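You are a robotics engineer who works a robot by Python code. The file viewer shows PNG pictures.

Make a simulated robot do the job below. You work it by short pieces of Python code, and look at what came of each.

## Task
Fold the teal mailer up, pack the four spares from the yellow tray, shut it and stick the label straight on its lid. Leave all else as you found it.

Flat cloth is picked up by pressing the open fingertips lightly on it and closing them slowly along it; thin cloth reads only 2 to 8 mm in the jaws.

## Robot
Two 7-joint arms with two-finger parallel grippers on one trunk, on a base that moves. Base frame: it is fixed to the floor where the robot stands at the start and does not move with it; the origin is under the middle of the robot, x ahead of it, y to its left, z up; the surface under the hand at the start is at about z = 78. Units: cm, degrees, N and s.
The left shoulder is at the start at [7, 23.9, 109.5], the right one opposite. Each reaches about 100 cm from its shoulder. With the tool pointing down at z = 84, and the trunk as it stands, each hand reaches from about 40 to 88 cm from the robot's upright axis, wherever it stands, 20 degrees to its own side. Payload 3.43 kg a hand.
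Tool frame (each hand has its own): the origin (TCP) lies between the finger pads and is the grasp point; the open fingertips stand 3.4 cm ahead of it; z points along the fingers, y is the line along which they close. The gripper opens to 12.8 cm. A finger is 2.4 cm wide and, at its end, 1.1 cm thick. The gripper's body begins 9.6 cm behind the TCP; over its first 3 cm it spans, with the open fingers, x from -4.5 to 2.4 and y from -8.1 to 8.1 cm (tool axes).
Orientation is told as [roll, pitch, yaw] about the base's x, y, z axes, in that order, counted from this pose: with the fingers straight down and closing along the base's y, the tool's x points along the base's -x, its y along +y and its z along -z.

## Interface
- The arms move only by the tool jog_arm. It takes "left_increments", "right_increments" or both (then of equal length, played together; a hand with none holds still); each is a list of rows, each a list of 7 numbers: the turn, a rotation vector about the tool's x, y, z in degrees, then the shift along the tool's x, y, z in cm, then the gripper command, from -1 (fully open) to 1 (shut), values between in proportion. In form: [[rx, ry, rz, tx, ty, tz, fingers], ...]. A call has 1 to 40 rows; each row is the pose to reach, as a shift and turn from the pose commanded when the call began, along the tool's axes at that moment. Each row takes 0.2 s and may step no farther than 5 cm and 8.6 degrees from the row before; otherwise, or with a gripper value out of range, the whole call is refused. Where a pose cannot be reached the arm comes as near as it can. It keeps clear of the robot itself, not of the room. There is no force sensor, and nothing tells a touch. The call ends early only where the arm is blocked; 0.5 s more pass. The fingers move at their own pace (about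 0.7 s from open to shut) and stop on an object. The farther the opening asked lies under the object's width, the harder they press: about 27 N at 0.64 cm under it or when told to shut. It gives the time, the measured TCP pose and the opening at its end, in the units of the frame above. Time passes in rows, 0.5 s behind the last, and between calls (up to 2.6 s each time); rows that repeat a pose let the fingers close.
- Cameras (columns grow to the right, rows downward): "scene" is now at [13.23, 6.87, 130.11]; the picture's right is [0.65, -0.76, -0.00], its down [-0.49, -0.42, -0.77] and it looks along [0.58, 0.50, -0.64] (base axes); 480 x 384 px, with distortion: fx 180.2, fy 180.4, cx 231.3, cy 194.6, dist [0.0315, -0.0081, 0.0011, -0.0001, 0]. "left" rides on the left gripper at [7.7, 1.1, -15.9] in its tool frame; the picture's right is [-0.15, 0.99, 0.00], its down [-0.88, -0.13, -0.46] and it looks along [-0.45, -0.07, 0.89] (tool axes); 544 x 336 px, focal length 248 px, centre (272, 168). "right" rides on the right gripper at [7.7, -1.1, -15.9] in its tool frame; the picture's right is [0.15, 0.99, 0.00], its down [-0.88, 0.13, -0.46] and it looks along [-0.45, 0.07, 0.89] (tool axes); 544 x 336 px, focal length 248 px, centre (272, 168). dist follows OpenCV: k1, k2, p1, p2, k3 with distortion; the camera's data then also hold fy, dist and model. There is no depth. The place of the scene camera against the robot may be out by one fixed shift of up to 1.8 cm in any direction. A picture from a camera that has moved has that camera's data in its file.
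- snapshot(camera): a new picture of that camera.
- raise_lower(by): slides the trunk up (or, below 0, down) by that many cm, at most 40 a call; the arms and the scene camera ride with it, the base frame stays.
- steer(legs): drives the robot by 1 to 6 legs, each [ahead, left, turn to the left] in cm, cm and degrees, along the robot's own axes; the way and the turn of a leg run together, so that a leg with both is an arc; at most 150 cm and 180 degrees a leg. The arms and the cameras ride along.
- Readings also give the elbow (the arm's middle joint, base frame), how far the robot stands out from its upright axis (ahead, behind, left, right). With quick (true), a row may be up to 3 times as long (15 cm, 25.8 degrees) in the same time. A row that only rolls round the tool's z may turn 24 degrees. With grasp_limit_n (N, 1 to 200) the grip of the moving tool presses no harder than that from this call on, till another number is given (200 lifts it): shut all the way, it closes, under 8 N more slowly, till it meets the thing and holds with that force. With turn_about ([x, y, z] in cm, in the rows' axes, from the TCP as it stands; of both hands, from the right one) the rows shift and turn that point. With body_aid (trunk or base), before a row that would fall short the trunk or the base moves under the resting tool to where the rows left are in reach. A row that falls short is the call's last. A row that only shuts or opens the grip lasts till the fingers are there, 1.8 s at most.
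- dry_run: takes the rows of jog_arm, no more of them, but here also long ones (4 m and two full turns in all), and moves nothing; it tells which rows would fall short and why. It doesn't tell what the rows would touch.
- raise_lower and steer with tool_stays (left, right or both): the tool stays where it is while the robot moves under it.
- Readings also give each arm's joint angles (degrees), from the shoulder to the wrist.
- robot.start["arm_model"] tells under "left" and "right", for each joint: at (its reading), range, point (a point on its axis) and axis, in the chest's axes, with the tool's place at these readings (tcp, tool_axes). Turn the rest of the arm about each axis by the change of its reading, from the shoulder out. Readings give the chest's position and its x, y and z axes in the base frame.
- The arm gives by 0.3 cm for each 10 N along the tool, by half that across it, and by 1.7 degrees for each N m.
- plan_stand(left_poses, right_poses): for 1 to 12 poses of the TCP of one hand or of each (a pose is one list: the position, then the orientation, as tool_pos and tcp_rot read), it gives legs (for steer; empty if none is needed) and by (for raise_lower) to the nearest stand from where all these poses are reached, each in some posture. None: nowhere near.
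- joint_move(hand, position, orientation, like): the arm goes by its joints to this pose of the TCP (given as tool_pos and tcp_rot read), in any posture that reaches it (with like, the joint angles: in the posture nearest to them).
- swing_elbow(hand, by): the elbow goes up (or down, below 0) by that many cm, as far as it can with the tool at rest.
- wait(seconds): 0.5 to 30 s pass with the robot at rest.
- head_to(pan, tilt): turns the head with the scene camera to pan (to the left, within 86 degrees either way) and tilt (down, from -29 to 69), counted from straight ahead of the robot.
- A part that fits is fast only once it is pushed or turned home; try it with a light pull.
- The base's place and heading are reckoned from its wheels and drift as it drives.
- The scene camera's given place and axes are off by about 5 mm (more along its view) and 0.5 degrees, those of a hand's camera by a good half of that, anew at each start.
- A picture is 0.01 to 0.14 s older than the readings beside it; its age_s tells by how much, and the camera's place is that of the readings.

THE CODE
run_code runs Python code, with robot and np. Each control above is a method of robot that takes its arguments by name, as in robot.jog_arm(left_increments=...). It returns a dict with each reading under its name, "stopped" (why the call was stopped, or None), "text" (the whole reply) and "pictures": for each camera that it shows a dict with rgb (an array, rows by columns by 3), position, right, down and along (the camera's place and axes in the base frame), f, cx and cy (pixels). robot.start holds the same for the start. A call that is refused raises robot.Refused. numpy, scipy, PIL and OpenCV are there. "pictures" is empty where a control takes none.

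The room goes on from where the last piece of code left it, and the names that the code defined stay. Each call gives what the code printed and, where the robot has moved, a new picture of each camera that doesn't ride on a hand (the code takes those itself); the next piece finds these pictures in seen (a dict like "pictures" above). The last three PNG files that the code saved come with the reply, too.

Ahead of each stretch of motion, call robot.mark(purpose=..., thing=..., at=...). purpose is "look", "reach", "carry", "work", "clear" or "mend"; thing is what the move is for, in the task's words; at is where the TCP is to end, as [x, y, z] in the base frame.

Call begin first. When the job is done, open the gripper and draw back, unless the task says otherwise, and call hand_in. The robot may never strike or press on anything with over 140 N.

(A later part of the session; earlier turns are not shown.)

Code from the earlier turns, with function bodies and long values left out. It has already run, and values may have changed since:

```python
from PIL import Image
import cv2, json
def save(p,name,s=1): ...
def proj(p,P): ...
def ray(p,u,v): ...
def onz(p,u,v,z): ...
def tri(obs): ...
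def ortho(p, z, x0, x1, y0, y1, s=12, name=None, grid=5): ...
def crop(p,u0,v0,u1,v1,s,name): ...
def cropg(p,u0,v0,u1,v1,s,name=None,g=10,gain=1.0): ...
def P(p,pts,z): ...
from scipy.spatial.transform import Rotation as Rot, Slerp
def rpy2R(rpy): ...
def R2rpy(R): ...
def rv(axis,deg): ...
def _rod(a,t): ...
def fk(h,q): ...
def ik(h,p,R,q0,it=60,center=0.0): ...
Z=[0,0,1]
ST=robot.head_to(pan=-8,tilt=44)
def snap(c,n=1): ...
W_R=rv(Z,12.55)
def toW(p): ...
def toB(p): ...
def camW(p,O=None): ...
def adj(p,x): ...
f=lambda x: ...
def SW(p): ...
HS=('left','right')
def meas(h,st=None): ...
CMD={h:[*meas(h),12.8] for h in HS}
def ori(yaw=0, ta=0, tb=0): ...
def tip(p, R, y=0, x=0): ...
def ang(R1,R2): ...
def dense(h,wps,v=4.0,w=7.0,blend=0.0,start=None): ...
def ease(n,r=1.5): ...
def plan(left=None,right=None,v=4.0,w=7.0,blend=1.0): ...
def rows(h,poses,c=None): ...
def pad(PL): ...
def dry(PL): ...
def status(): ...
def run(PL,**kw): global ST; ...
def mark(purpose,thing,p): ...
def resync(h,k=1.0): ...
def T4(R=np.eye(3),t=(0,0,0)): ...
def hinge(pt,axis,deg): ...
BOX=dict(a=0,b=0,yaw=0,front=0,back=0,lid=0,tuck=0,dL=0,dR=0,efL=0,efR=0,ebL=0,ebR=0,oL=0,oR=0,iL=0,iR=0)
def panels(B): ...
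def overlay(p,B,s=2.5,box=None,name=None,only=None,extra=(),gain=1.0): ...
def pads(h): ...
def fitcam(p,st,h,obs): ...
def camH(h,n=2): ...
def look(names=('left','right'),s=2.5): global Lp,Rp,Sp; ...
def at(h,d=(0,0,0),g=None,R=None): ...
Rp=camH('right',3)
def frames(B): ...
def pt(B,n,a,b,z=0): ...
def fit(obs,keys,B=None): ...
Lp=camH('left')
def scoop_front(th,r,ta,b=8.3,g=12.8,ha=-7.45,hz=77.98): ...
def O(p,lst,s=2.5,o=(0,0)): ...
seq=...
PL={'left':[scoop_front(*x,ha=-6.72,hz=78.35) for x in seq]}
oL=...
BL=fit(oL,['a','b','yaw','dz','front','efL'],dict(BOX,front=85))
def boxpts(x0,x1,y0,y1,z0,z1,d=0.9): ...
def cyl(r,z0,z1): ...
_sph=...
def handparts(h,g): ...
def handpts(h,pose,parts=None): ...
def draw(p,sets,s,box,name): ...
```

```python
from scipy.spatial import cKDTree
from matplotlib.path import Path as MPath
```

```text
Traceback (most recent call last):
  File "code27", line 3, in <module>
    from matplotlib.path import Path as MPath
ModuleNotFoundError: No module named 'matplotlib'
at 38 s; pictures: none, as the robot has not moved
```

```python
from scipy.spatial import cKDTree
ZT=78.3; ZTAB=78.05
def handparts(h,g):
    s=1 if h=='left' else -1; w=g/2
    return {'f+':np.vstack([boxpts(-1.2,1.2,w,w+1.1,-1.5,3.4,0.4),boxpts(-1.3,1.3,w,w+1.7,-9.6,-1.5,0.6)]),'f-':np.vstack([boxpts(-1.2,1.2,-w-1.1,-w,-1.5,3.4,0.4),boxpts(-1.3,1.3,-w-1.7,-w,-9.6,-1.5,0.6)]),
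      'body':np.vstack([boxpts(-4.5,2.4,-7,7,-14.7,-9.6),boxpts(-1.5,1.5,-w-1.7,w+1.7,-11,-9.6)]),'wrist':np.vstack([cyl(3.9,-14.7,-20),_sph*4.9+[0,0,-23.6]]),'cam':boxpts(4,9.6,s*1.1-1.6,s*1.1+1.6,-18.5,-15)}
_FLAT=None
def cloud(B):
    global _FLAT
    if _FLAT is None:
        _FLAT={}
        for n,q in panels({k:0 for k in BOX}).items():
            if n.startswith('slot'): continue
            c=q[:,:2].astype(np.float32); lo,hi=c.min(0),c.max(0)
            G=[(x,y) for x in np.arange(lo[0],hi[0],0.5) for y in np.arange(lo[1],hi[1],0.5) if cv2.pointPolygonTest(c,(float(x),float(y)),False)>=0]
            E=[e for a,b in zip(c,np.roll(c,-1,0)) for e in np.linspace(a,b,int(np.linalg.norm(b-a)/0.3)+2)]
            G=np.array(G+[tuple(e) for e in E]); _FLAT[n]=np.c_[G,np.full(len(G),-0.1),np.ones(len(G))]
    F=frames(B); return {n:(q@F[n].T)[:,:3] for n,q in _FLAT.items()}
def chestW():
    return toW(ST['chest position']), W_R.T@np.array(ST['chest axes']).T
CARD=np.array([[13.08+t*-2.26+s*8.5,-21.7-t*42.3-s*0.45,78.1+s*29] for t in np.linspace(0,1,43) for s in np.linspace(0,1,30)])
def check(PL,B=None,step=1,thr=2.0,skip=()):
    PL=pad(PL); n=len(next(iter(PL.values()))); c,Rc=chestW(); q={h:ST[h+'_joint angles'] for h in HS}
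    for i in range(n):
        pose={h:(PL[h][i] if h in PL else CMD[h]) for h in HS}; txt=[]; A={}
        for h in HS:
            q[h],e,mg,pts=ik(h,Rc.T@(pose[h][0]-c),Rc.T@pose[h][1],q[h],it=30,center=0.15); pts=pts@Rc.T+c
            A[h]=handpts(h,pose[h]); A[h]['fore']=np.vstack([_sph[::3]*r+x for x,r in zip(np.linspace(pts[3],pts[5],8)[:-1],np.linspace(6.5,4.2,7))])
            if h in PL and (e>0.4 or mg<4): txt.append(f'{h[0]} IK e{e:.1f} m{mg:.0f} q{np.round(q[h]).astype(int)}')
        if i%step and i!=n-1: continue
        Bi=B[i] if isinstance(B,list) else (B or BOX); C=cloud(Bi); C['CARD']=CARD; tr={k:cKDTree(v) for k,v in C.items()}
        for h in PL:
            for k,v in A[h].items():
                if k[:2] not in ('f+','f-') and v[:,2].min()-ZTAB<thr: txt.append(f'{h[0]}.{k}-table {v[:,2].min()-ZTAB:.1f}')
                for pn,t in tr.items():
                    if pn in skip: continue
                    d=t.query(v,distance_upper_bound=thr)[0].min()
                    if d<(thr if k[:2] not in ('f+','f-') else min(thr,1.0)): txt.append(f'{h[0]}.{k}-{pn} {d:.1f}')
        dd=cKDTree(np.vstack(list(A['left'].values()))).query(np.vstack(list(A['right'].values())),distance_upper_bound=6)[0].min()
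        if dd<4: txt.append(f'HANDS {dd:.1f}')
        if txt: print(i,'; '.join(txt))
    print('end q',{h:np.round(q[h]).astype(int) for h in PL})
def inbox(p,R=None,B=None):
    B=B or BOX; Rz=rv(Z,B['yaw']); P_=Rz@np.array(p,float)+[B['a'],B['b'],0]
    return P_ if R is None else (P_,Rz@R)
BT=dict(BOX,a=-3,b=2.5,yaw=1.5)
pr=inbox([0.3,-6.65,81.35],ori(2.2),BT)
pl=inbox([25,18.6-6.4+0.8,ZTAB+3.4+1.2],ori(0,tb=-1.5),BT)
PL=plan(left=[(CMD['left'][0]+[0,1,4.5],None,None),([10,20,93],ori(-40),None),(pl[0]+[0,0,4],pl[1],None),(*pl,None,2.5)],blend=1.0)
nr=len(PL['left']); r0=at('right'); r1=at('right',(0,0,0.45))
PL['right']=[r1,r1,r1]+[[r1[0]+(pr[0]-r1[0])*s,Slerp([0,1],Rot.from_matrix([r1[1],pr[1]]))(min(s,1)).as_matrix(),7] for s in ease(7)[0]]
print(nr,pr[0],pl[0]); check(PL,skip=('base',)); dry(PL)
```

```text
17 [-2.53 -4.14 81.35] [21.65 16.15 82.65]
end q {'left': array([ 87,  20, -91,  58,  90, -86,  39]), 'right': array([  93,   21, -102,  110,  -91,   79,  -95])}
17 rows; every row is in reach
at 38 s; pictures: scene
```

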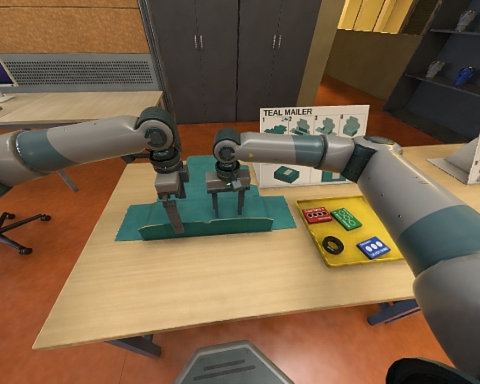

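```python
PL['right']=[r1]+PL['right']
print([np.round(q[0],1) for q in PL['left'][:6]])
mark('reach','teal mailer: lid flap, and base slid clear of the card',pl[0])
run(PL); look()
```

```text
[array([-2.2,  8.7, 90.2]), array([-1.4,  9.9, 92.2]), array([ 0. , 11.3, 92.8]), array([ 1.7, 12.7, 92.9]), array([ 3.4, 14.2, 92.9]), array([ 5.1, 15.7, 92.9])]
["left joints allow a turn about the tool's z of: [210.0, -130.0]", "right joints allow a turn about the tool's z of: [270.0, -70.0]"]
left p [21.5  16.4  82.64] err [-0.15  0.25 -0.01] rot err [-0.1  0.2  0.1] w 12.77 q [ 84  21 -83  60  84 -91  41] elb [ -7.  35. 106.]
right p [-2.49 -4.34 81.63] err [ 0.03 -0.2   0.28] rot err [-0.1 -0.1 -0.2] w 7.02 q [ 82  23 -86 111 -97  94 -95] elb [ -8. -38. 104.]
t 42.0 chest z 109.56
at 42 s; pictures: scene, l.png, r.png
```

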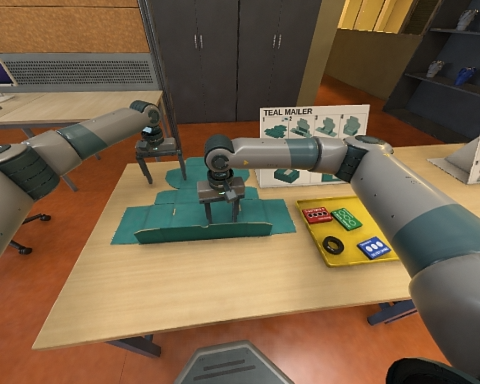

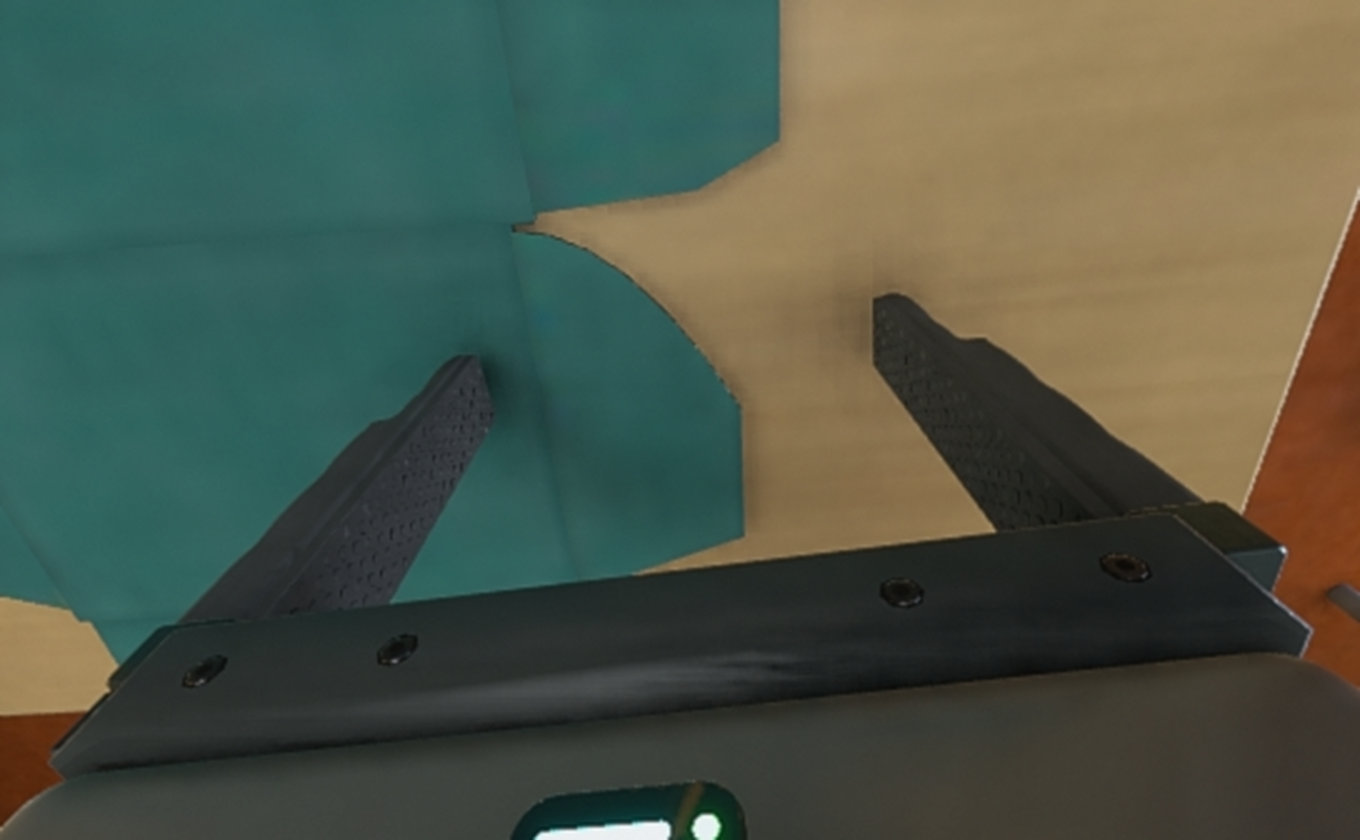

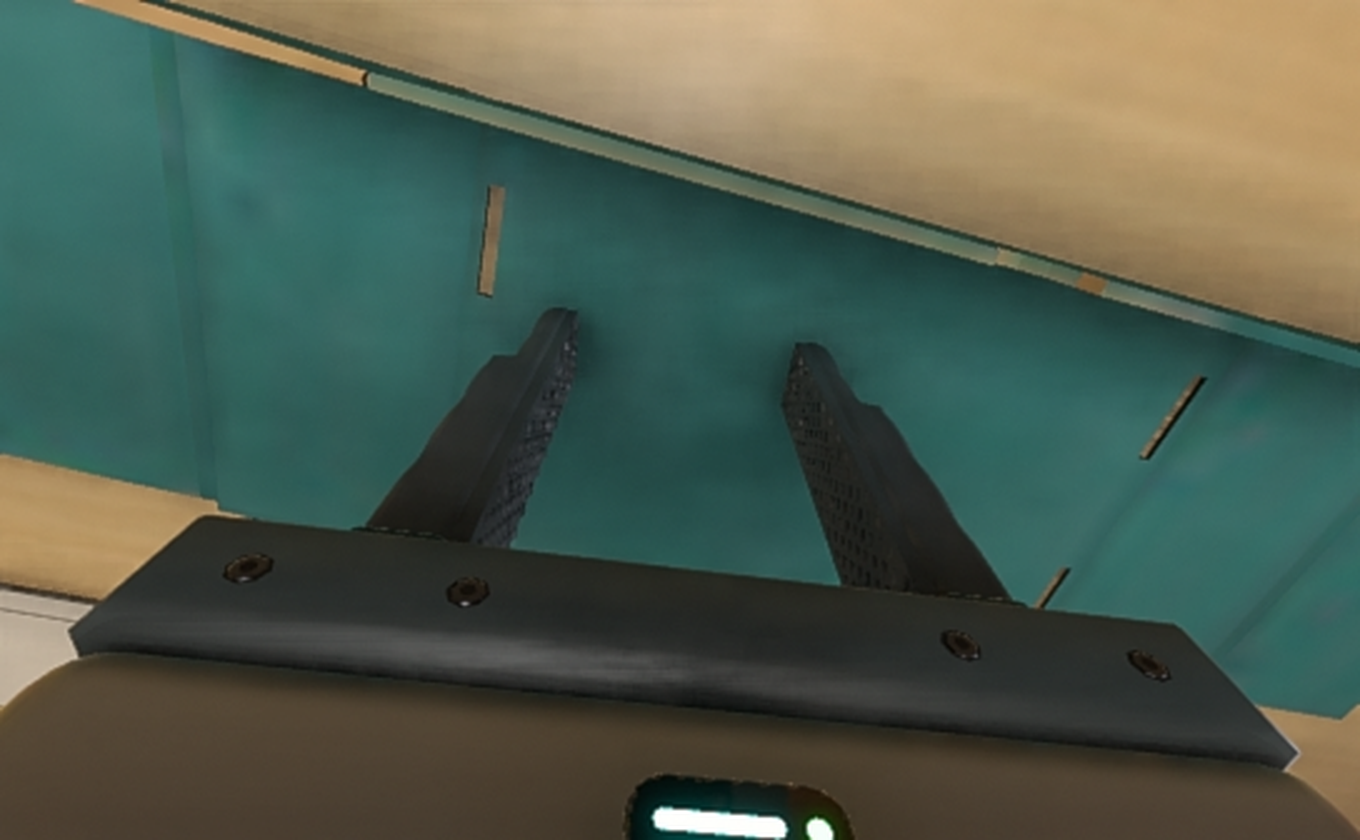

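```python
oR=O(Rp,[('base',-5.95,-11.85,497,186),('base',-2.65,-11.85,485,296),('base',-5.95,11.85,1202,377),('base',-2.65,11.85,1143,458),('base',2.65,11.85,1067,568),('front',-16.15,-12.2,366,85),('front',-16.15,-1.18,997,265),('front',-16.15,1.18,1101,294)])
BR=fit(oR,['a','b','yaw','dz','front']); BOX.update(a=BR['a'],b=BR['b'],yaw=BR['yaw'],front=BR['front'])
def rel(P_,B=None):
    B=B or BOX; return rv(Z,-B['yaw'])@(np.array(P_)-[B['a'],B['b'],0])
for n,(x,y) in dict(ear2=(779,141),ear1=(702,190),earroot=(538,213),backtop=(535,223),notch=(513,229),d1=(575,243),d2=(630,277),d3=(690,335),d4=(741,406),d5=(745,537),d6=(640,573),lidRfront=(88,621),dRroot=(70,609)).items():
    w=onz(Lp,(x+.5)/2.5-.5,(y+.5)/2.5-.5,78.35); print(n,w,rel(w))
overlay(Sp,BOX,6,(105,140,305,270),'a.png')
```

```text
{'a': -0.4, 'b': 0.79, 'yaw': -3.01, 'dz': -0.06, 'front': 87.53} res [ 0.8  0.5  0.4 -0.9 -0.6 -0.   0.1 -0.  -0.5  0.  -0.4  0.4 -2.2 -0.8  2.5  0.6]
ear2 [15.22 19.95 78.35] [14.58 19.96 78.35]
ear1 [16.32 17.55 78.35] [15.81 17.62 78.35]
earroot [16.4  12.38 78.35] [16.16 12.45 78.35]
backtop [16.69 12.22 78.35] [16.46 12.31 78.35]
notch [16.79 11.48 78.35] [16.6  11.57 78.35]
d1 [17.45 13.36 78.35] [17.16 13.49 78.35]
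d2 [18.73 14.94 78.35] [18.36 15.14 78.35]
d3 [20.94 16.67 78.35] [20.48 16.98 78.35]
d4 [23.83 18.2  78.35] [23.28 18.66 78.35]
d5 [29.75 17.94 78.35] [29.2  18.71 78.35]
d6 [31.2  13.43 78.35] [30.88 14.28 78.35]
lidRfront [ 31.54 -11.99  78.35] [ 32.56 -11.08  78.35]
dRroot [ 30.76 -12.4   78.35] [ 31.81 -11.54  78.35]
at 42 s; pictures: a.png
```

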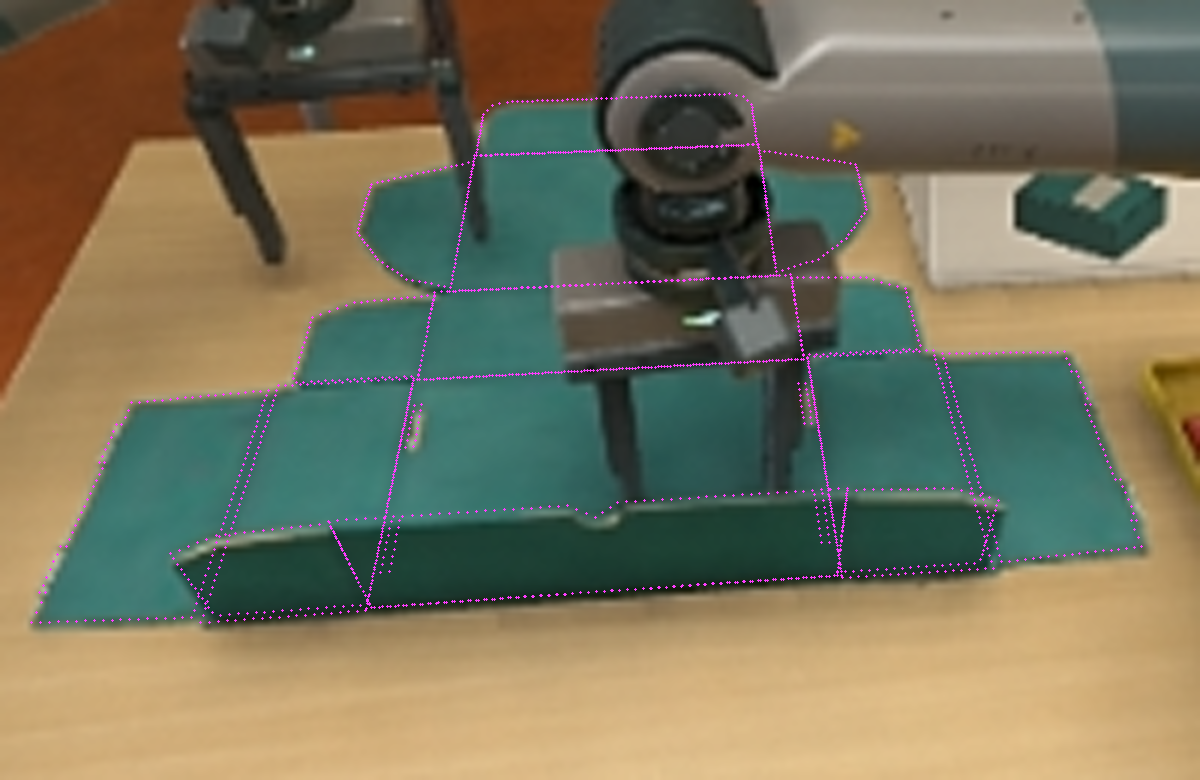

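```python
def scoop_side(s,hp,yaw,th,r,tilt,g=12.8,dpad=0.1):
    # s=+1: left-side edge, outer pad pushes toward -b.  hp: point on the hinge
    Rz=rv(Z,yaw); R=Rz@ori(0,tb=-s*tilt)
    P_=np.array(hp,float)+Rz@np.array([0,s*r*np.cos(np.radians(th)),r*np.sin(np.radians(th))])
    return [P_-R@np.array([0,s*g/2,3.4-dpad]),R,g]
hp=[25.2,10.85,77.97]
first=scoop_side(1,hp,-3,0,7.9,1.5)
PL=plan(left=[(first[0]+[0,0,0.9],first[1],None),(first[0],first[1],None,0.8)],right=[(CMD['right'][0]+[0,0,-0.6],None,None)],v=2.5,blend=0.4)
PL['left']+=[scoop_side(1,hp,-3,*x) for x in ((0,7.2,1.5),(0,6.8,1.5),(4,6.72,2.5),(12,6.62,6),(21,6.55,11),(30,6.5,17),(37,6.45,23))]
check(PL,skip=('base',))
mark('work','teal mailer: left lid flap',PL['left'][-1][0])
if 'every row' in dry(PL)['text']:
    run(PL); look(('left',)); cropg(Sp,105,120,305,260,6,'a.png')
```

```text
2 l.f--lid 0.9
3 l.f+-dL 0.7; l.f--lid 0.4
4 l.f+-dL 0.7; l.f--lid 0.1
5 l.f+-dL 0.1; l.f--lid 0.0
6 l.f+-dL 0.1; l.f--lid 0.0
7 l.f+-dL 0.1; l.f--lid 0.7
8 l.f+-dL 1.0
end q {'left': array([ 85,  15, -75,  42,  98, -87,  22]), 'right': array([  93,   21, -102,  110,  -91,   79,  -95])}
12 rows; every row is in reach
["left joints allow a turn about the tool's z of: [190.0, -150.0]", "right joints allow a turn about the tool's z of: [270.0, -70.0]"]
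left p [25.2  11.34 87.45] err [-0.03 -0.06  0.06] rot err [ 0.1 -0.1 -0.1] w 12.77 q [ 85  16 -73  44  96 -88  23] elb [ -6.  32. 106.]
right p [-2.54 -4.33 81.62] err [-0.02 -0.19  0.87] rot err [ 0.  -0.2 -0.5] w 7.03 q [ 82  23 -86 111 -97  94 -95] elb [ -7. -38. 104.]
t 44.9 chest z 109.3
at 45 s; pictures: scene, l.png, a.png
```

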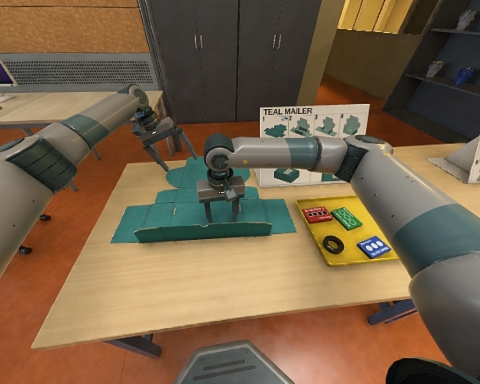

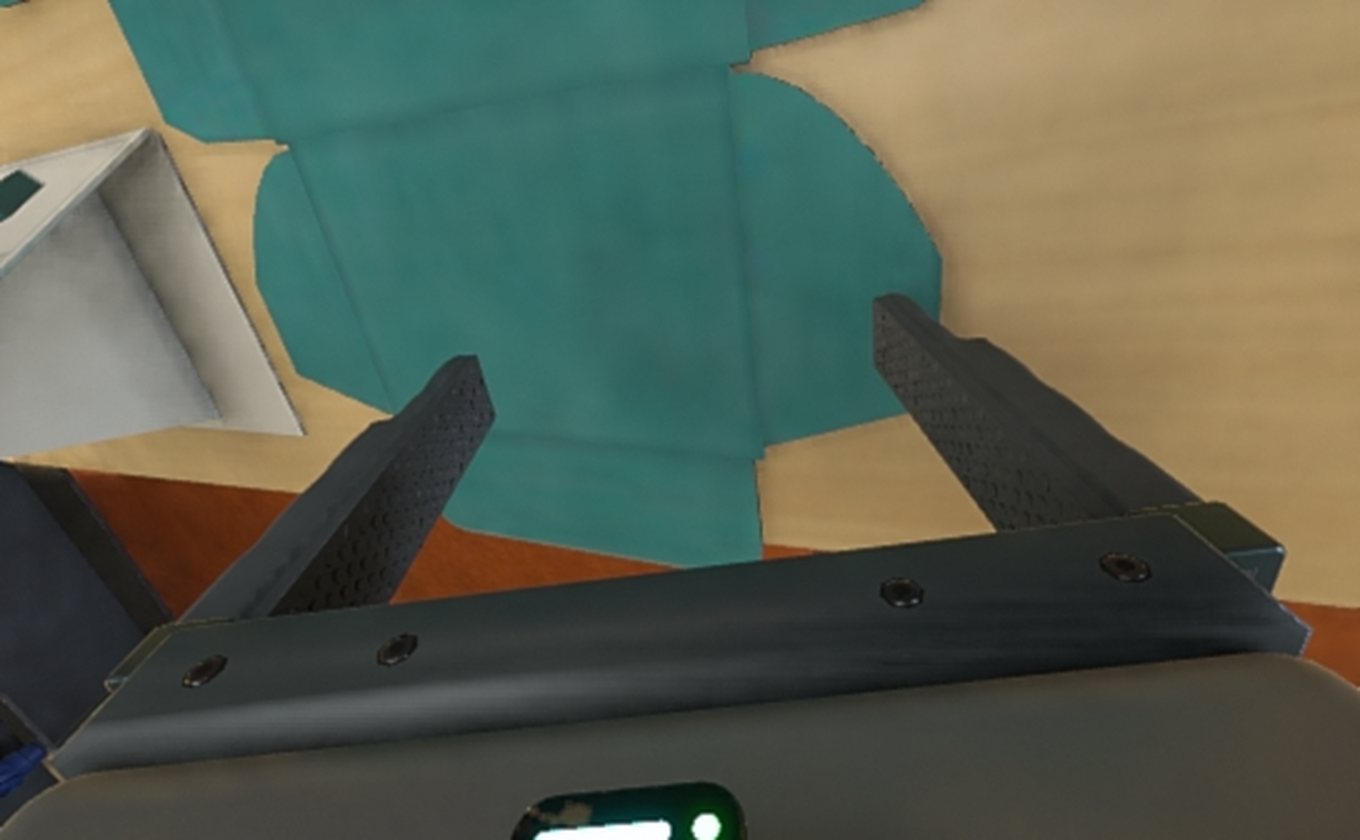

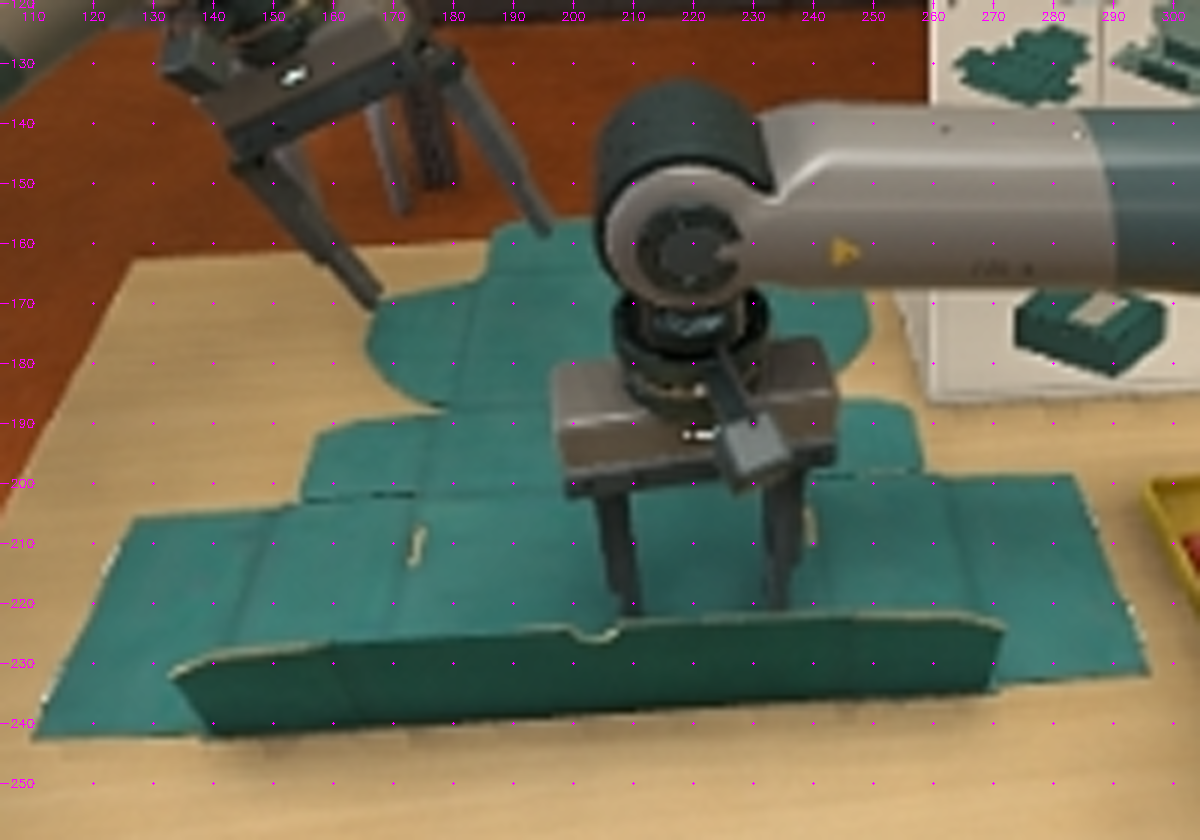

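```python
oL=O(Lp,[('base',14.58,19.96,1000,0)][:0]+[('back',16.46,12.31,749,61),('lid',16.6,11.57,731,67),('dL',23.28,18.66,942,261),('lid',32.56,11.45,763,457),('back',16.46,-12.05,277,142),('dR',29.2,-18.45,296,372)])
BL=fit(oL,['a','b','yaw']);
for n,(x,y) in dict(d4=(942,261),notch=(731,67),lidLfront=(763,457),cardfoot_near=(150,129),cardfoot_far=(304,435),dRtip=(296,372),ebR=(166,124)).items(): print(n,onz(Lp,(x+.5)/2.5-.5,(y+.5)/2.5-.5,78.35))
Rp=camH('right'); save(Rp,'r.png',2.5)
```

```text
{'a': -0.4, 'b': 0.94, 'yaw': -3.8} res [ 0.5  0.3 -0.4  1.2 -0.2 -2.2 -1.   1.4  1.  -0.5  1.2 -1. ]
d4 [24.25 18.04 78.35]
notch [16.85 11.45 78.35]
lidLfront [32.62 10.37 78.35]
cardfoot_near [ 13.   -21.77  78.35]
cardfoot_far [ 32.34 -22.25  78.35]
dRtip [ 27.66 -19.75  78.35]
ebR [ 13.03 -20.19  78.35]
at 45 s; pictures: r.png
```

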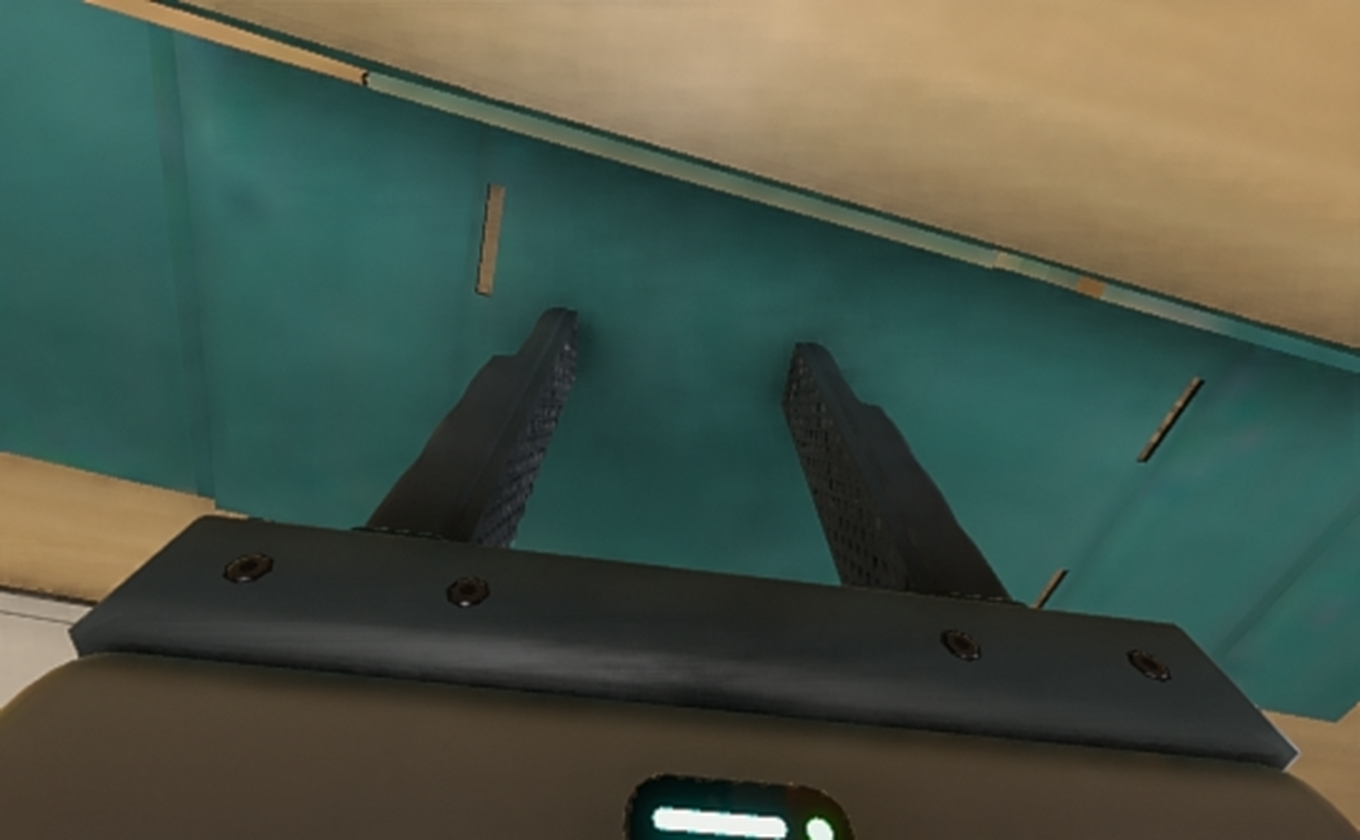

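```python
BOX.update(a=-0.4,b=0.82,yaw=-3.6)
hp=[25.4,10.7,77.97]
first=scoop_side(1,hp,-3.6,0,7.65,1.5); first[0]=first[0]+[0,0,-0.2]
mark('mend','teal mailer: left lid flap',first[0])
PL=plan(left=[(first[0]+[0,0,1.4],first[1],None),(first[0],first[1],None,0.7)],right=[(CMD['right'][0]+[0,0,-0.25],None,None)],v=2.5,blend=0.4)
run(PL); p,R=meas('left'); print('outer tip',p+R@[0,6.4,3.4],'inner tip',p+R@[0,-6.4,3.4])
Lp=camH('left'); cropg(Lp,170,70,400,200,5,'a.png',g=10,gain=1.3)
```

```text
["left joints allow a turn about the tool's z of: [190.0, -140.0]", "right joints allow a turn about the tool's z of: [270.0, -70.0]"]
left p [25.5  12.05 81.66] err [0.01 0.01 0.42] rot err [0.2 0.1 0.1] w 12.74 q [ 85   8 -83  39  83 -89  26] elb [ -5.  27. 106.]
right p [-2.67 -4.12 81.69] err [-0.14  0.02  1.19] rot err [-0.1 -0.2 -0.5] w 7.03 q [ 82  22 -86 111 -97  94 -95] elb [ -7. -38. 104.]
t 46.4 chest z 109.31
outer tip [25.87 18.36 78.12] inner tip [25.1   5.58 78.41]
at 46 s; pictures: scene, a.png
```

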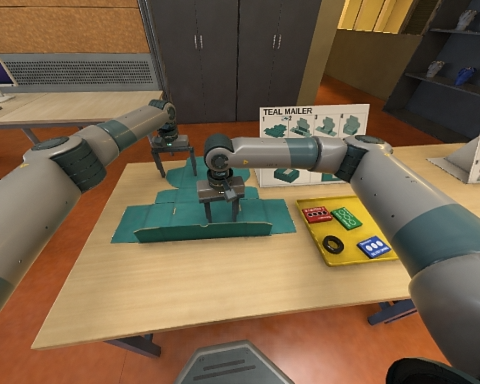

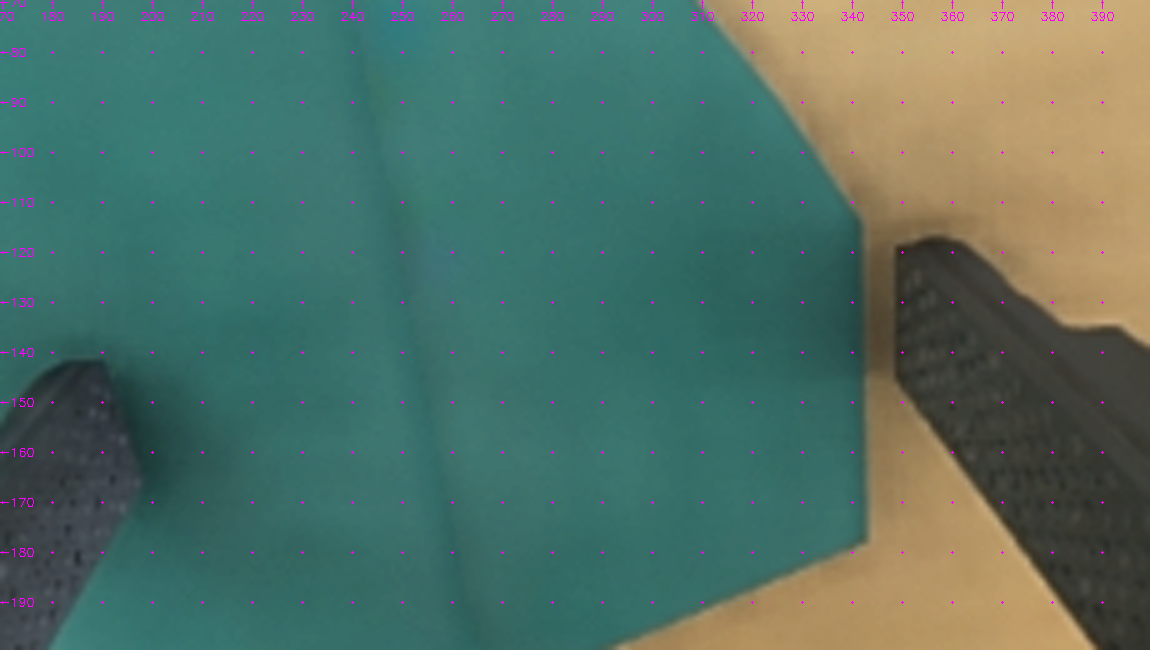

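```python
hp=[25.4,10.7,78.12]
PL={'left':[scoop_side(1,hp,-3.6,*x) for x in ((0,6.95,1.5),(0,6.52,1.5),(3.5,6.42,2.3),(11,6.32,5.5),(20,6.22,11),(29,6.15,17),(36,6.1,23))]}
mark('work','teal mailer: left lid flap',PL['left'][-1][0])
run(PL); look(('left',)); cropg(Sp,105,120,305,260,6,'a.png')
```

```text
["left joints allow a turn about the tool's z of: [190.0, -150.0]"]
left p [25.34 11.38 87.25] err [-0.08  0.34  0.01] rot err [ 0.7 -0.3 -0.2] w 12.8 q [ 85  15 -74  43  96 -88  23] elb [ -6.  32. 106.]
right p [-2.71 -4.15 81.69] err [-0.18 -0.01  1.19] rot err [ 0.  -0.2 -0.8] w 7.02 q [ 82  23 -86 111 -97  94 -95] elb [ -7. -38. 103.]
t 48.4 chest z 109.06
at 48 s; pictures: scene, l.png, a.png
```

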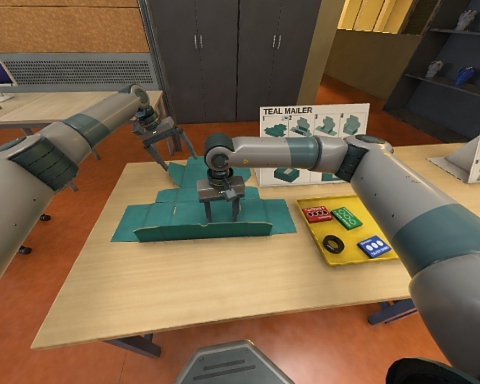

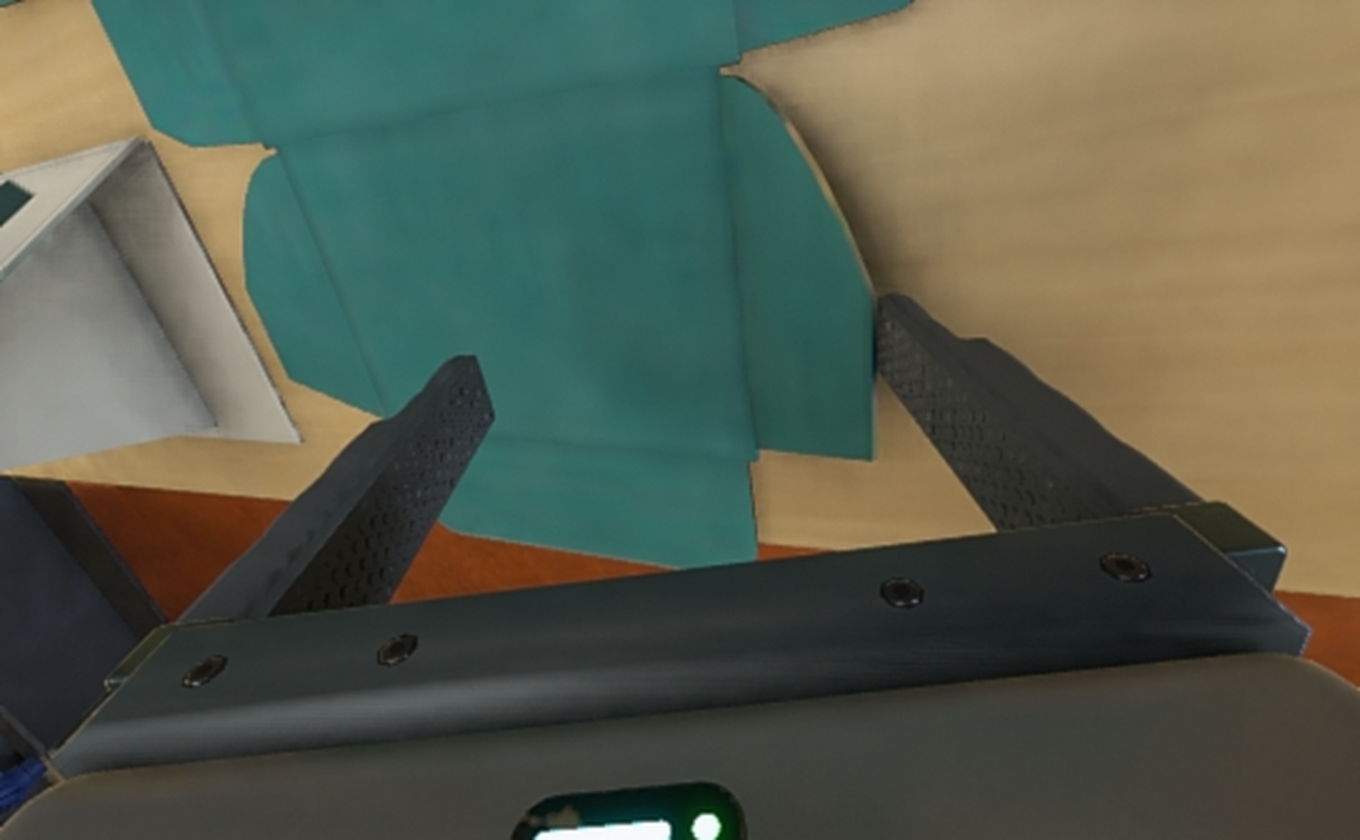

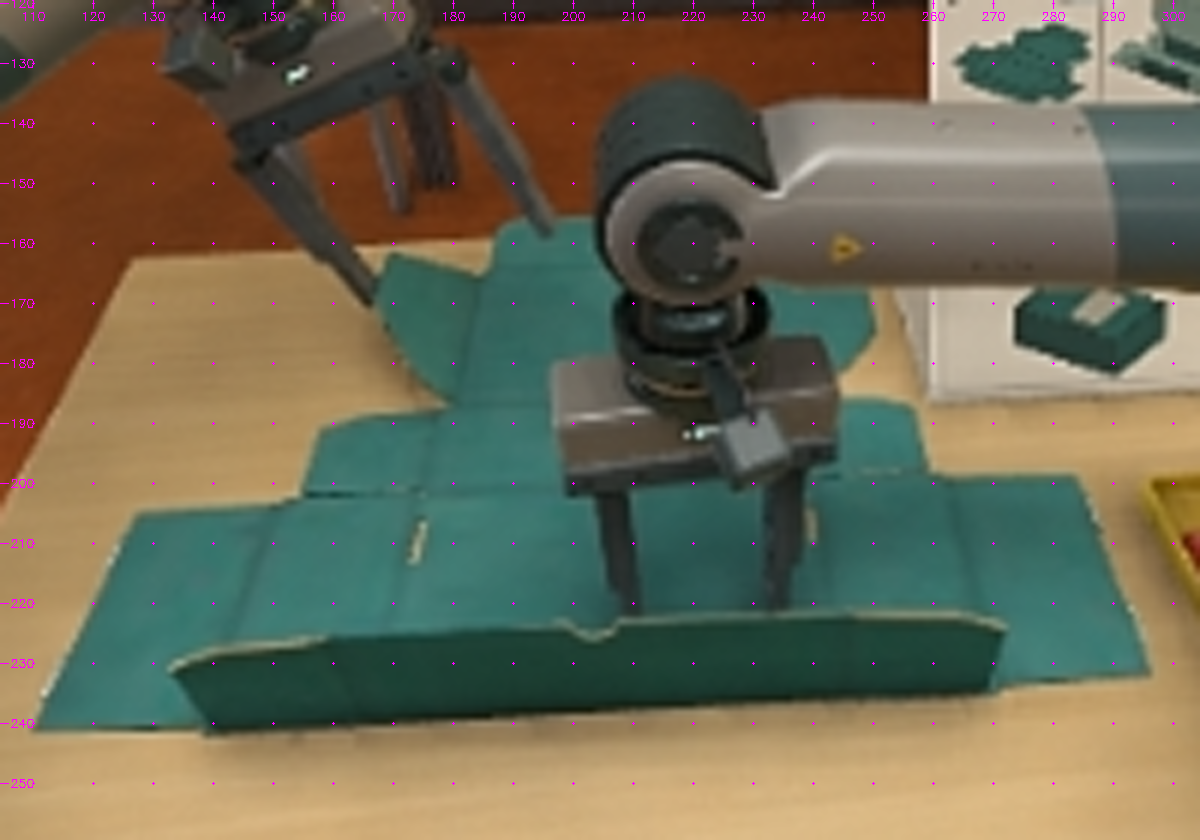

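```python
oL=O(Lp,[('back',16.46,12.31,741,62),('lid',16.6,11.57,721,69),('lid',32.56,11.45,757,459),('back',16.46,-12.05,265,146),('dR',29.2,-18.45,287,378),('dL',29.2,18.6,872,459)])
BL=fit(oL,['b','yaw','dL'],dict(BOX,dL=30,a=-0.3))
print(onz(Lp,721/2.5,69/2.5,78.35),onz(Lp,757/2.5,459/2.5,78.35))
p,R=meas('left'); print('pad tip',p+R@[0,6.4,3.4])
oS=[(Sp,'iL',-7.5,29.1,109.5,241.2),(Sp,'iL',7.5,29.1,127.2,205.2),(Sp,'iR',-7.5,-29.1,296.5,232.3),(Sp,'iR',7.5,-29.1,284,198.7)]
fit(oS,['a','b','yaw']);
```

```text
{'b': 0.72, 'yaw': -3.78, 'dL': 36.4} res [-0.8  0.8 -0.9  1.3 -0.1  1.5  1.5  1.3  2.3  0.1  0.8  1.5]
[16.97 11.31 78.35] [32.75 10.1  78.35]
pad tip [25.68 16.   81.68]
{'a': -0.78, 'b': 0.58, 'yaw': -4.29} res [ 0.4  0.3  0.3 -0.  -0.4 -0.  -0.4  0.4]
at 48 s; pictures: none, as the robot has not moved
```

```python
BOX.update(a=-0.45,b=0.72,yaw=-4.0,dL=36)
hp=[25.4,10.5,78.25]
def under(phi,rt,tilt,g):
    # lower pad's tip on the flap's underside, rt from the crease
    Rz=rv(Z,-4.0); R=Rz@ori(0,tb=-tilt); c,s=np.cos(np.radians(phi)),np.sin(np.radians(phi))
    P_=np.array(hp)+Rz@np.array([0,rt*c+0.15*s,rt*s-0.15*c])
    return [P_-R@np.array([0,g/2,3.4]),R,g]
print(CMD['left'][0]+CMD['left'][1]@[0,6.4,3.4])
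G1=[under(*x) for x in ((35,6.15,30,12.8),(36,6.0,37,12.0),(37,5.7,43,10.5),(38,5.0,48,8.5),(39,4.0,50,6),(40,3.0,50,3.5),(40,2.4,50,1.5),(40,2.3,50,0.15))]
for q in G1: print(q[0]+q[1]@[0,q[2]/2,3.4],q[0])
G1[-1][2]=0
BG=dict(BOX,dL=40)
def attach(pose,B,n):
    M=np.linalg.inv(frames(B)[n])@T4(pose[1],pose[0]); return M
def posefor(M,B,n,g=0):
    T_=frames(B)[n]@M; return [T_[:3,3],T_[:3,:3],g]
MG=attach(G1[-1],BG,'dL')
Bs=[dict(BG,back=t,lid=l) for t,l in [(x,0) for x in np.arange(4,90,7)]+[(95,-3),(102,-9),(110,-17),(118,-25),(126,-33),(133,-40),(139,-46),(141,-48)]]
PL={'left':G1+[posefor(MG,B,'dL') for B in Bs]}
check(PL,[BG]*len(G1)+Bs,skip=('dL',)); dry(PL)
C=cloud(Bs[-1]); hr=np.vstack(list(handpts('right',CMD['right']).values()))
for k in ('back','lid','tuck','dR','ebR'): print(k,cKDTree(C[k]).query(hr)[0].min())
print('card',min(cKDTree(CARD).query(np.vstack([cloud(B)[k] for k in ('dR','ebR')]))[0].min() for B in Bs))
```

```text
[25.71 15.59 81.61]
[25.76 15.61 81.65] [25.49 11.78 87.8 ]
[25.74 15.43 81.66] [25.55 12.69 87.98]
[25.72 15.13 81.56] [25.62 13.61 87.63]
[25.68 14.52 81.21] [25.66 14.21 86.64]
[25.62 13.7  80.65] [25.67 14.37 85.13]
[25.57 12.89 80.06] [25.67 14.36 83.59]
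[25.53 12.43 79.68] [25.68 14.55 82.44]
[25.53 12.35 79.61] [25.71 14.9  81.86]
18 l.fore-table 1.3
19 l.fore-table -0.0
20 l.fore-table -1.4
21 l.fore-table -2.4
22 l.fore-table -2.8
23 l.fore-table -3.0
24 l.fore-table -3.2
25 l.fore-table -3.5
26 l.fore-table -3.8
27 l.fore-table -4.1
28 l.fore-table -4.4
end q {'left': array([  7,  47, -13, 129,  90, -25, -36])}
29 rows; every row is in reach
back 1.5715062414891277
lid 0.15118935362637195
tuck 0.17574381175104078
dR 0.3275967278784906
ebR 2.847817600738688
card 1.7663622507531742
at 48 s; pictures: scene
```

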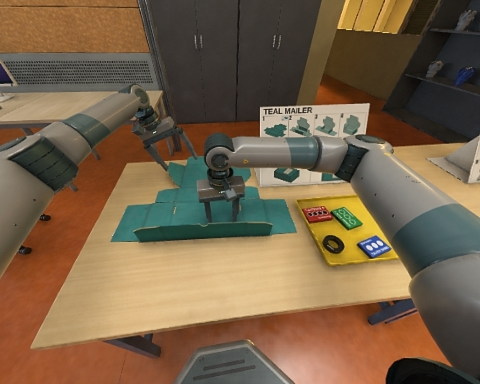

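```python
def check(PL,B=None,step=1,thr=2.0,skip=()):
    PL=pad(PL); n=len(next(iter(PL.values()))); c,Rc=chestW(); q={h:ST[h+'_joint angles'] for h in HS}; el={}
    for i in range(n):
        pose={h:(PL[h][i] if h in PL else CMD[h]) for h in HS}; txt=[]; A={}
        for h in HS:
            q[h],e,mg,pts=ik(h,Rc.T@(pose[h][0]-c),Rc.T@pose[h][1],q[h],it=30); pts=pts@Rc.T+c; el[h]=np.round(pts[3])
            A[h]=handpts(h,pose[h]); A[h]['fore']=np.vstack([_sph[::3]*r+x for x,r in zip(np.linspace(pts[3],pts[5],8)[:-1],np.linspace(6.5,4.2,7))])
            if h in PL and (e>0.4 or mg<4): txt.append(f'{h[0]} IK e{e:.1f} m{mg:.0f} q{np.round(q[h]).astype(int)}')
        if i%step and i!=n-1: continue
        Bi=B[min(i,len(B)-1)] if isinstance(B,list) else (B or BOX); C=cloud(Bi); C['CARD']=CARD; tr={k:cKDTree(v) for k,v in C.items()}
        for h in PL:
            for k,v in A[h].items():
                fin=k in ('f+','f-')
                if v[:,2].min()-ZTAB<(-0.3 if fin else thr): txt.append(f'{h[0]}.{k}-table {v[:,2].min()-ZTAB:.1f}')
                for pn,t in tr.items():
                    if pn in skip or (h[0]+'.'+pn) in skip: continue
                    d=t.query(v,distance_upper_bound=thr)[0].min()
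                    if d<(min(thr,1.0) if fin else thr): txt.append(f'{h[0]}.{k}-{pn} {d:.1f}')
        dd=cKDTree(np.vstack(list(A['left'].values()))).query(np.vstack(list(A['right'].values())),distance_upper_bound=6)[0].min()
        if dd<3: txt.append(f'HANDS {dd:.1f}')
        if txt: print(i,'; '.join(txt))
    print('end q',{h:(np.round(q[h]).astype(int),el[h]) for h in PL})
mark('reach','teal mailer: left lid flap',G1[-1][0])
run({'left':G1}); look(('left',)); cropg(Sp,105,120,305,260,6,'a.png')
```

```text
["left joints allow a turn about the tool's z of: [170.0, -180.0]"]
left p [25.89 15.13 82.52] err [0.18 0.22 0.66] rot err [-0.7 -0.3 -0.4] w 0.2 q [ 77  14 -60  18 112 -89  -6] elb [ -6.  31. 102.]
right p [-2.91 -4.26 81.69] err [-0.39 -0.12  1.19] rot err [ 0.1  0.  -0.4] w 6.95 q [ 81  23 -86 111 -97  94 -95] elb [ -8. -38. 104.]
t 50.5 chest z 109.55
at 50 s; pictures: scene, l.png, a.png
```

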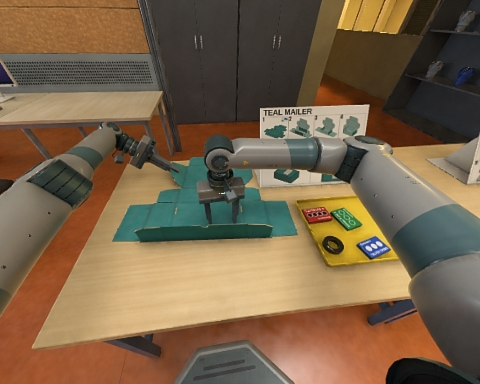

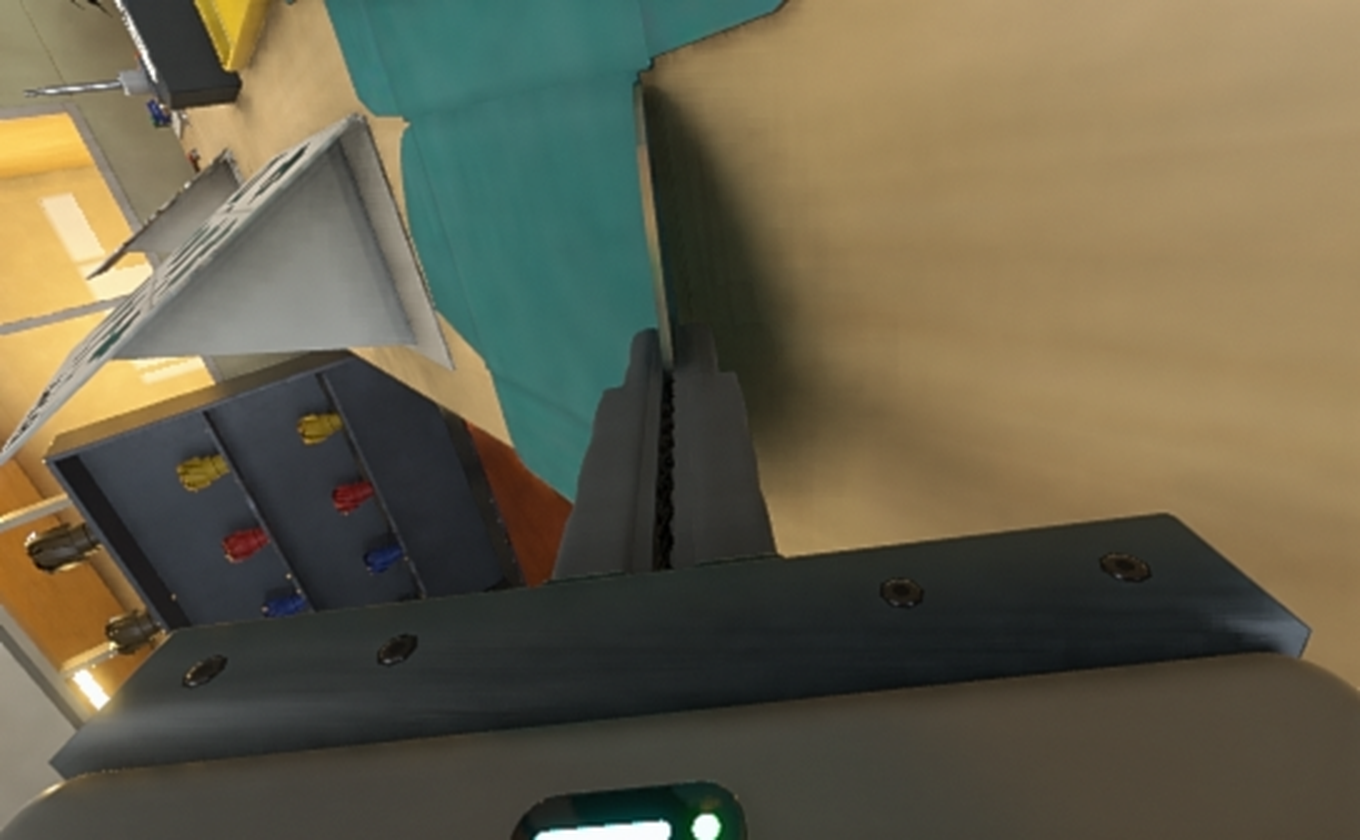

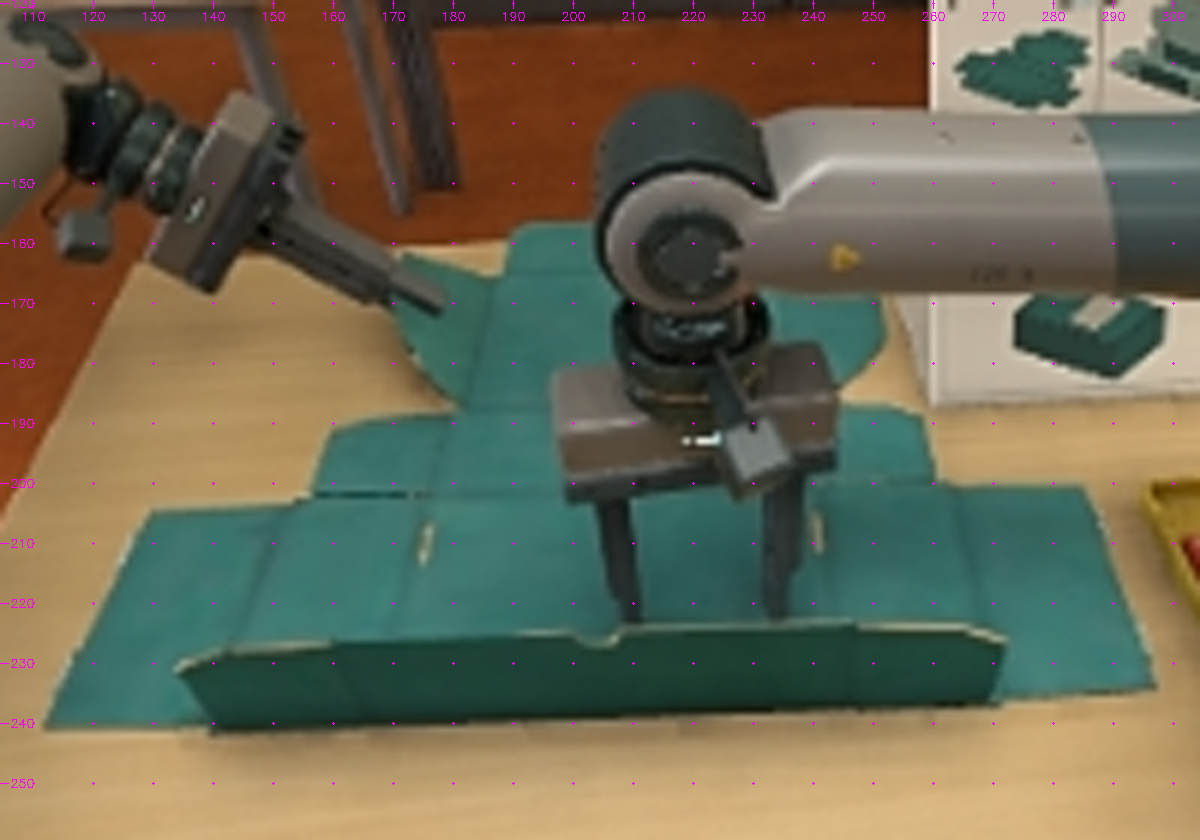

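```python
oL=O(Lp,[('back',16.46,12.31,652,68),('lid',16.6,11.57,638,72),('back',16.46,-12.05,404,119),('dR',29.2,-18.45,440,312),('lid',32.56,-11.1,489,368),('ebL',14.5,19.9,800,-15)][:5])
BL=fit(oL,['a','b','yaw'])
oS=[(Sp,'iL',-7.5,29.1,111.7,240.8),(Sp,'iL',7.5,29.1,129.5,204.8),(Sp,'iR',-7.5,-29.1,297.3,234.3),(Sp,'iR',7.5,-29.1,285.3,200.5)]
BS=fit(oS,['a','b','yaw'])
Rp=camH('right'); save(Rp,'r.png',2.5); cropg(Lp,125,35,215,160,8,'a.png')
for n,(x,y) in dict(cardfoot_near=(362,116),cardfoot_far=(453,369),dRtip=(440,312)).items(): print(n,onz(Lp,(x+.5)/2.5-.5,(y+.5)/2.5-.5,78.3))
```

```text
{'a': -0.6, 'b': 0.63, 'yaw': -4.79} res [-0.1 -0.9  0.1  0.8  0.4  0.4 -1.  -1.2  0.2  1.1]
{'a': -0.84, 'b': 0.23, 'yaw': -5.21} res [ 0.2  0.1  0.2  0.2 -0.2 -0.  -0.3  0.3]
cardfoot_near [ 13.28 -21.33  78.3 ]
cardfoot_far [ 32.19 -21.99  78.3 ]
dRtip [ 27.18 -19.82  78.3 ]
at 50 s; pictures: r.png, a.png
```

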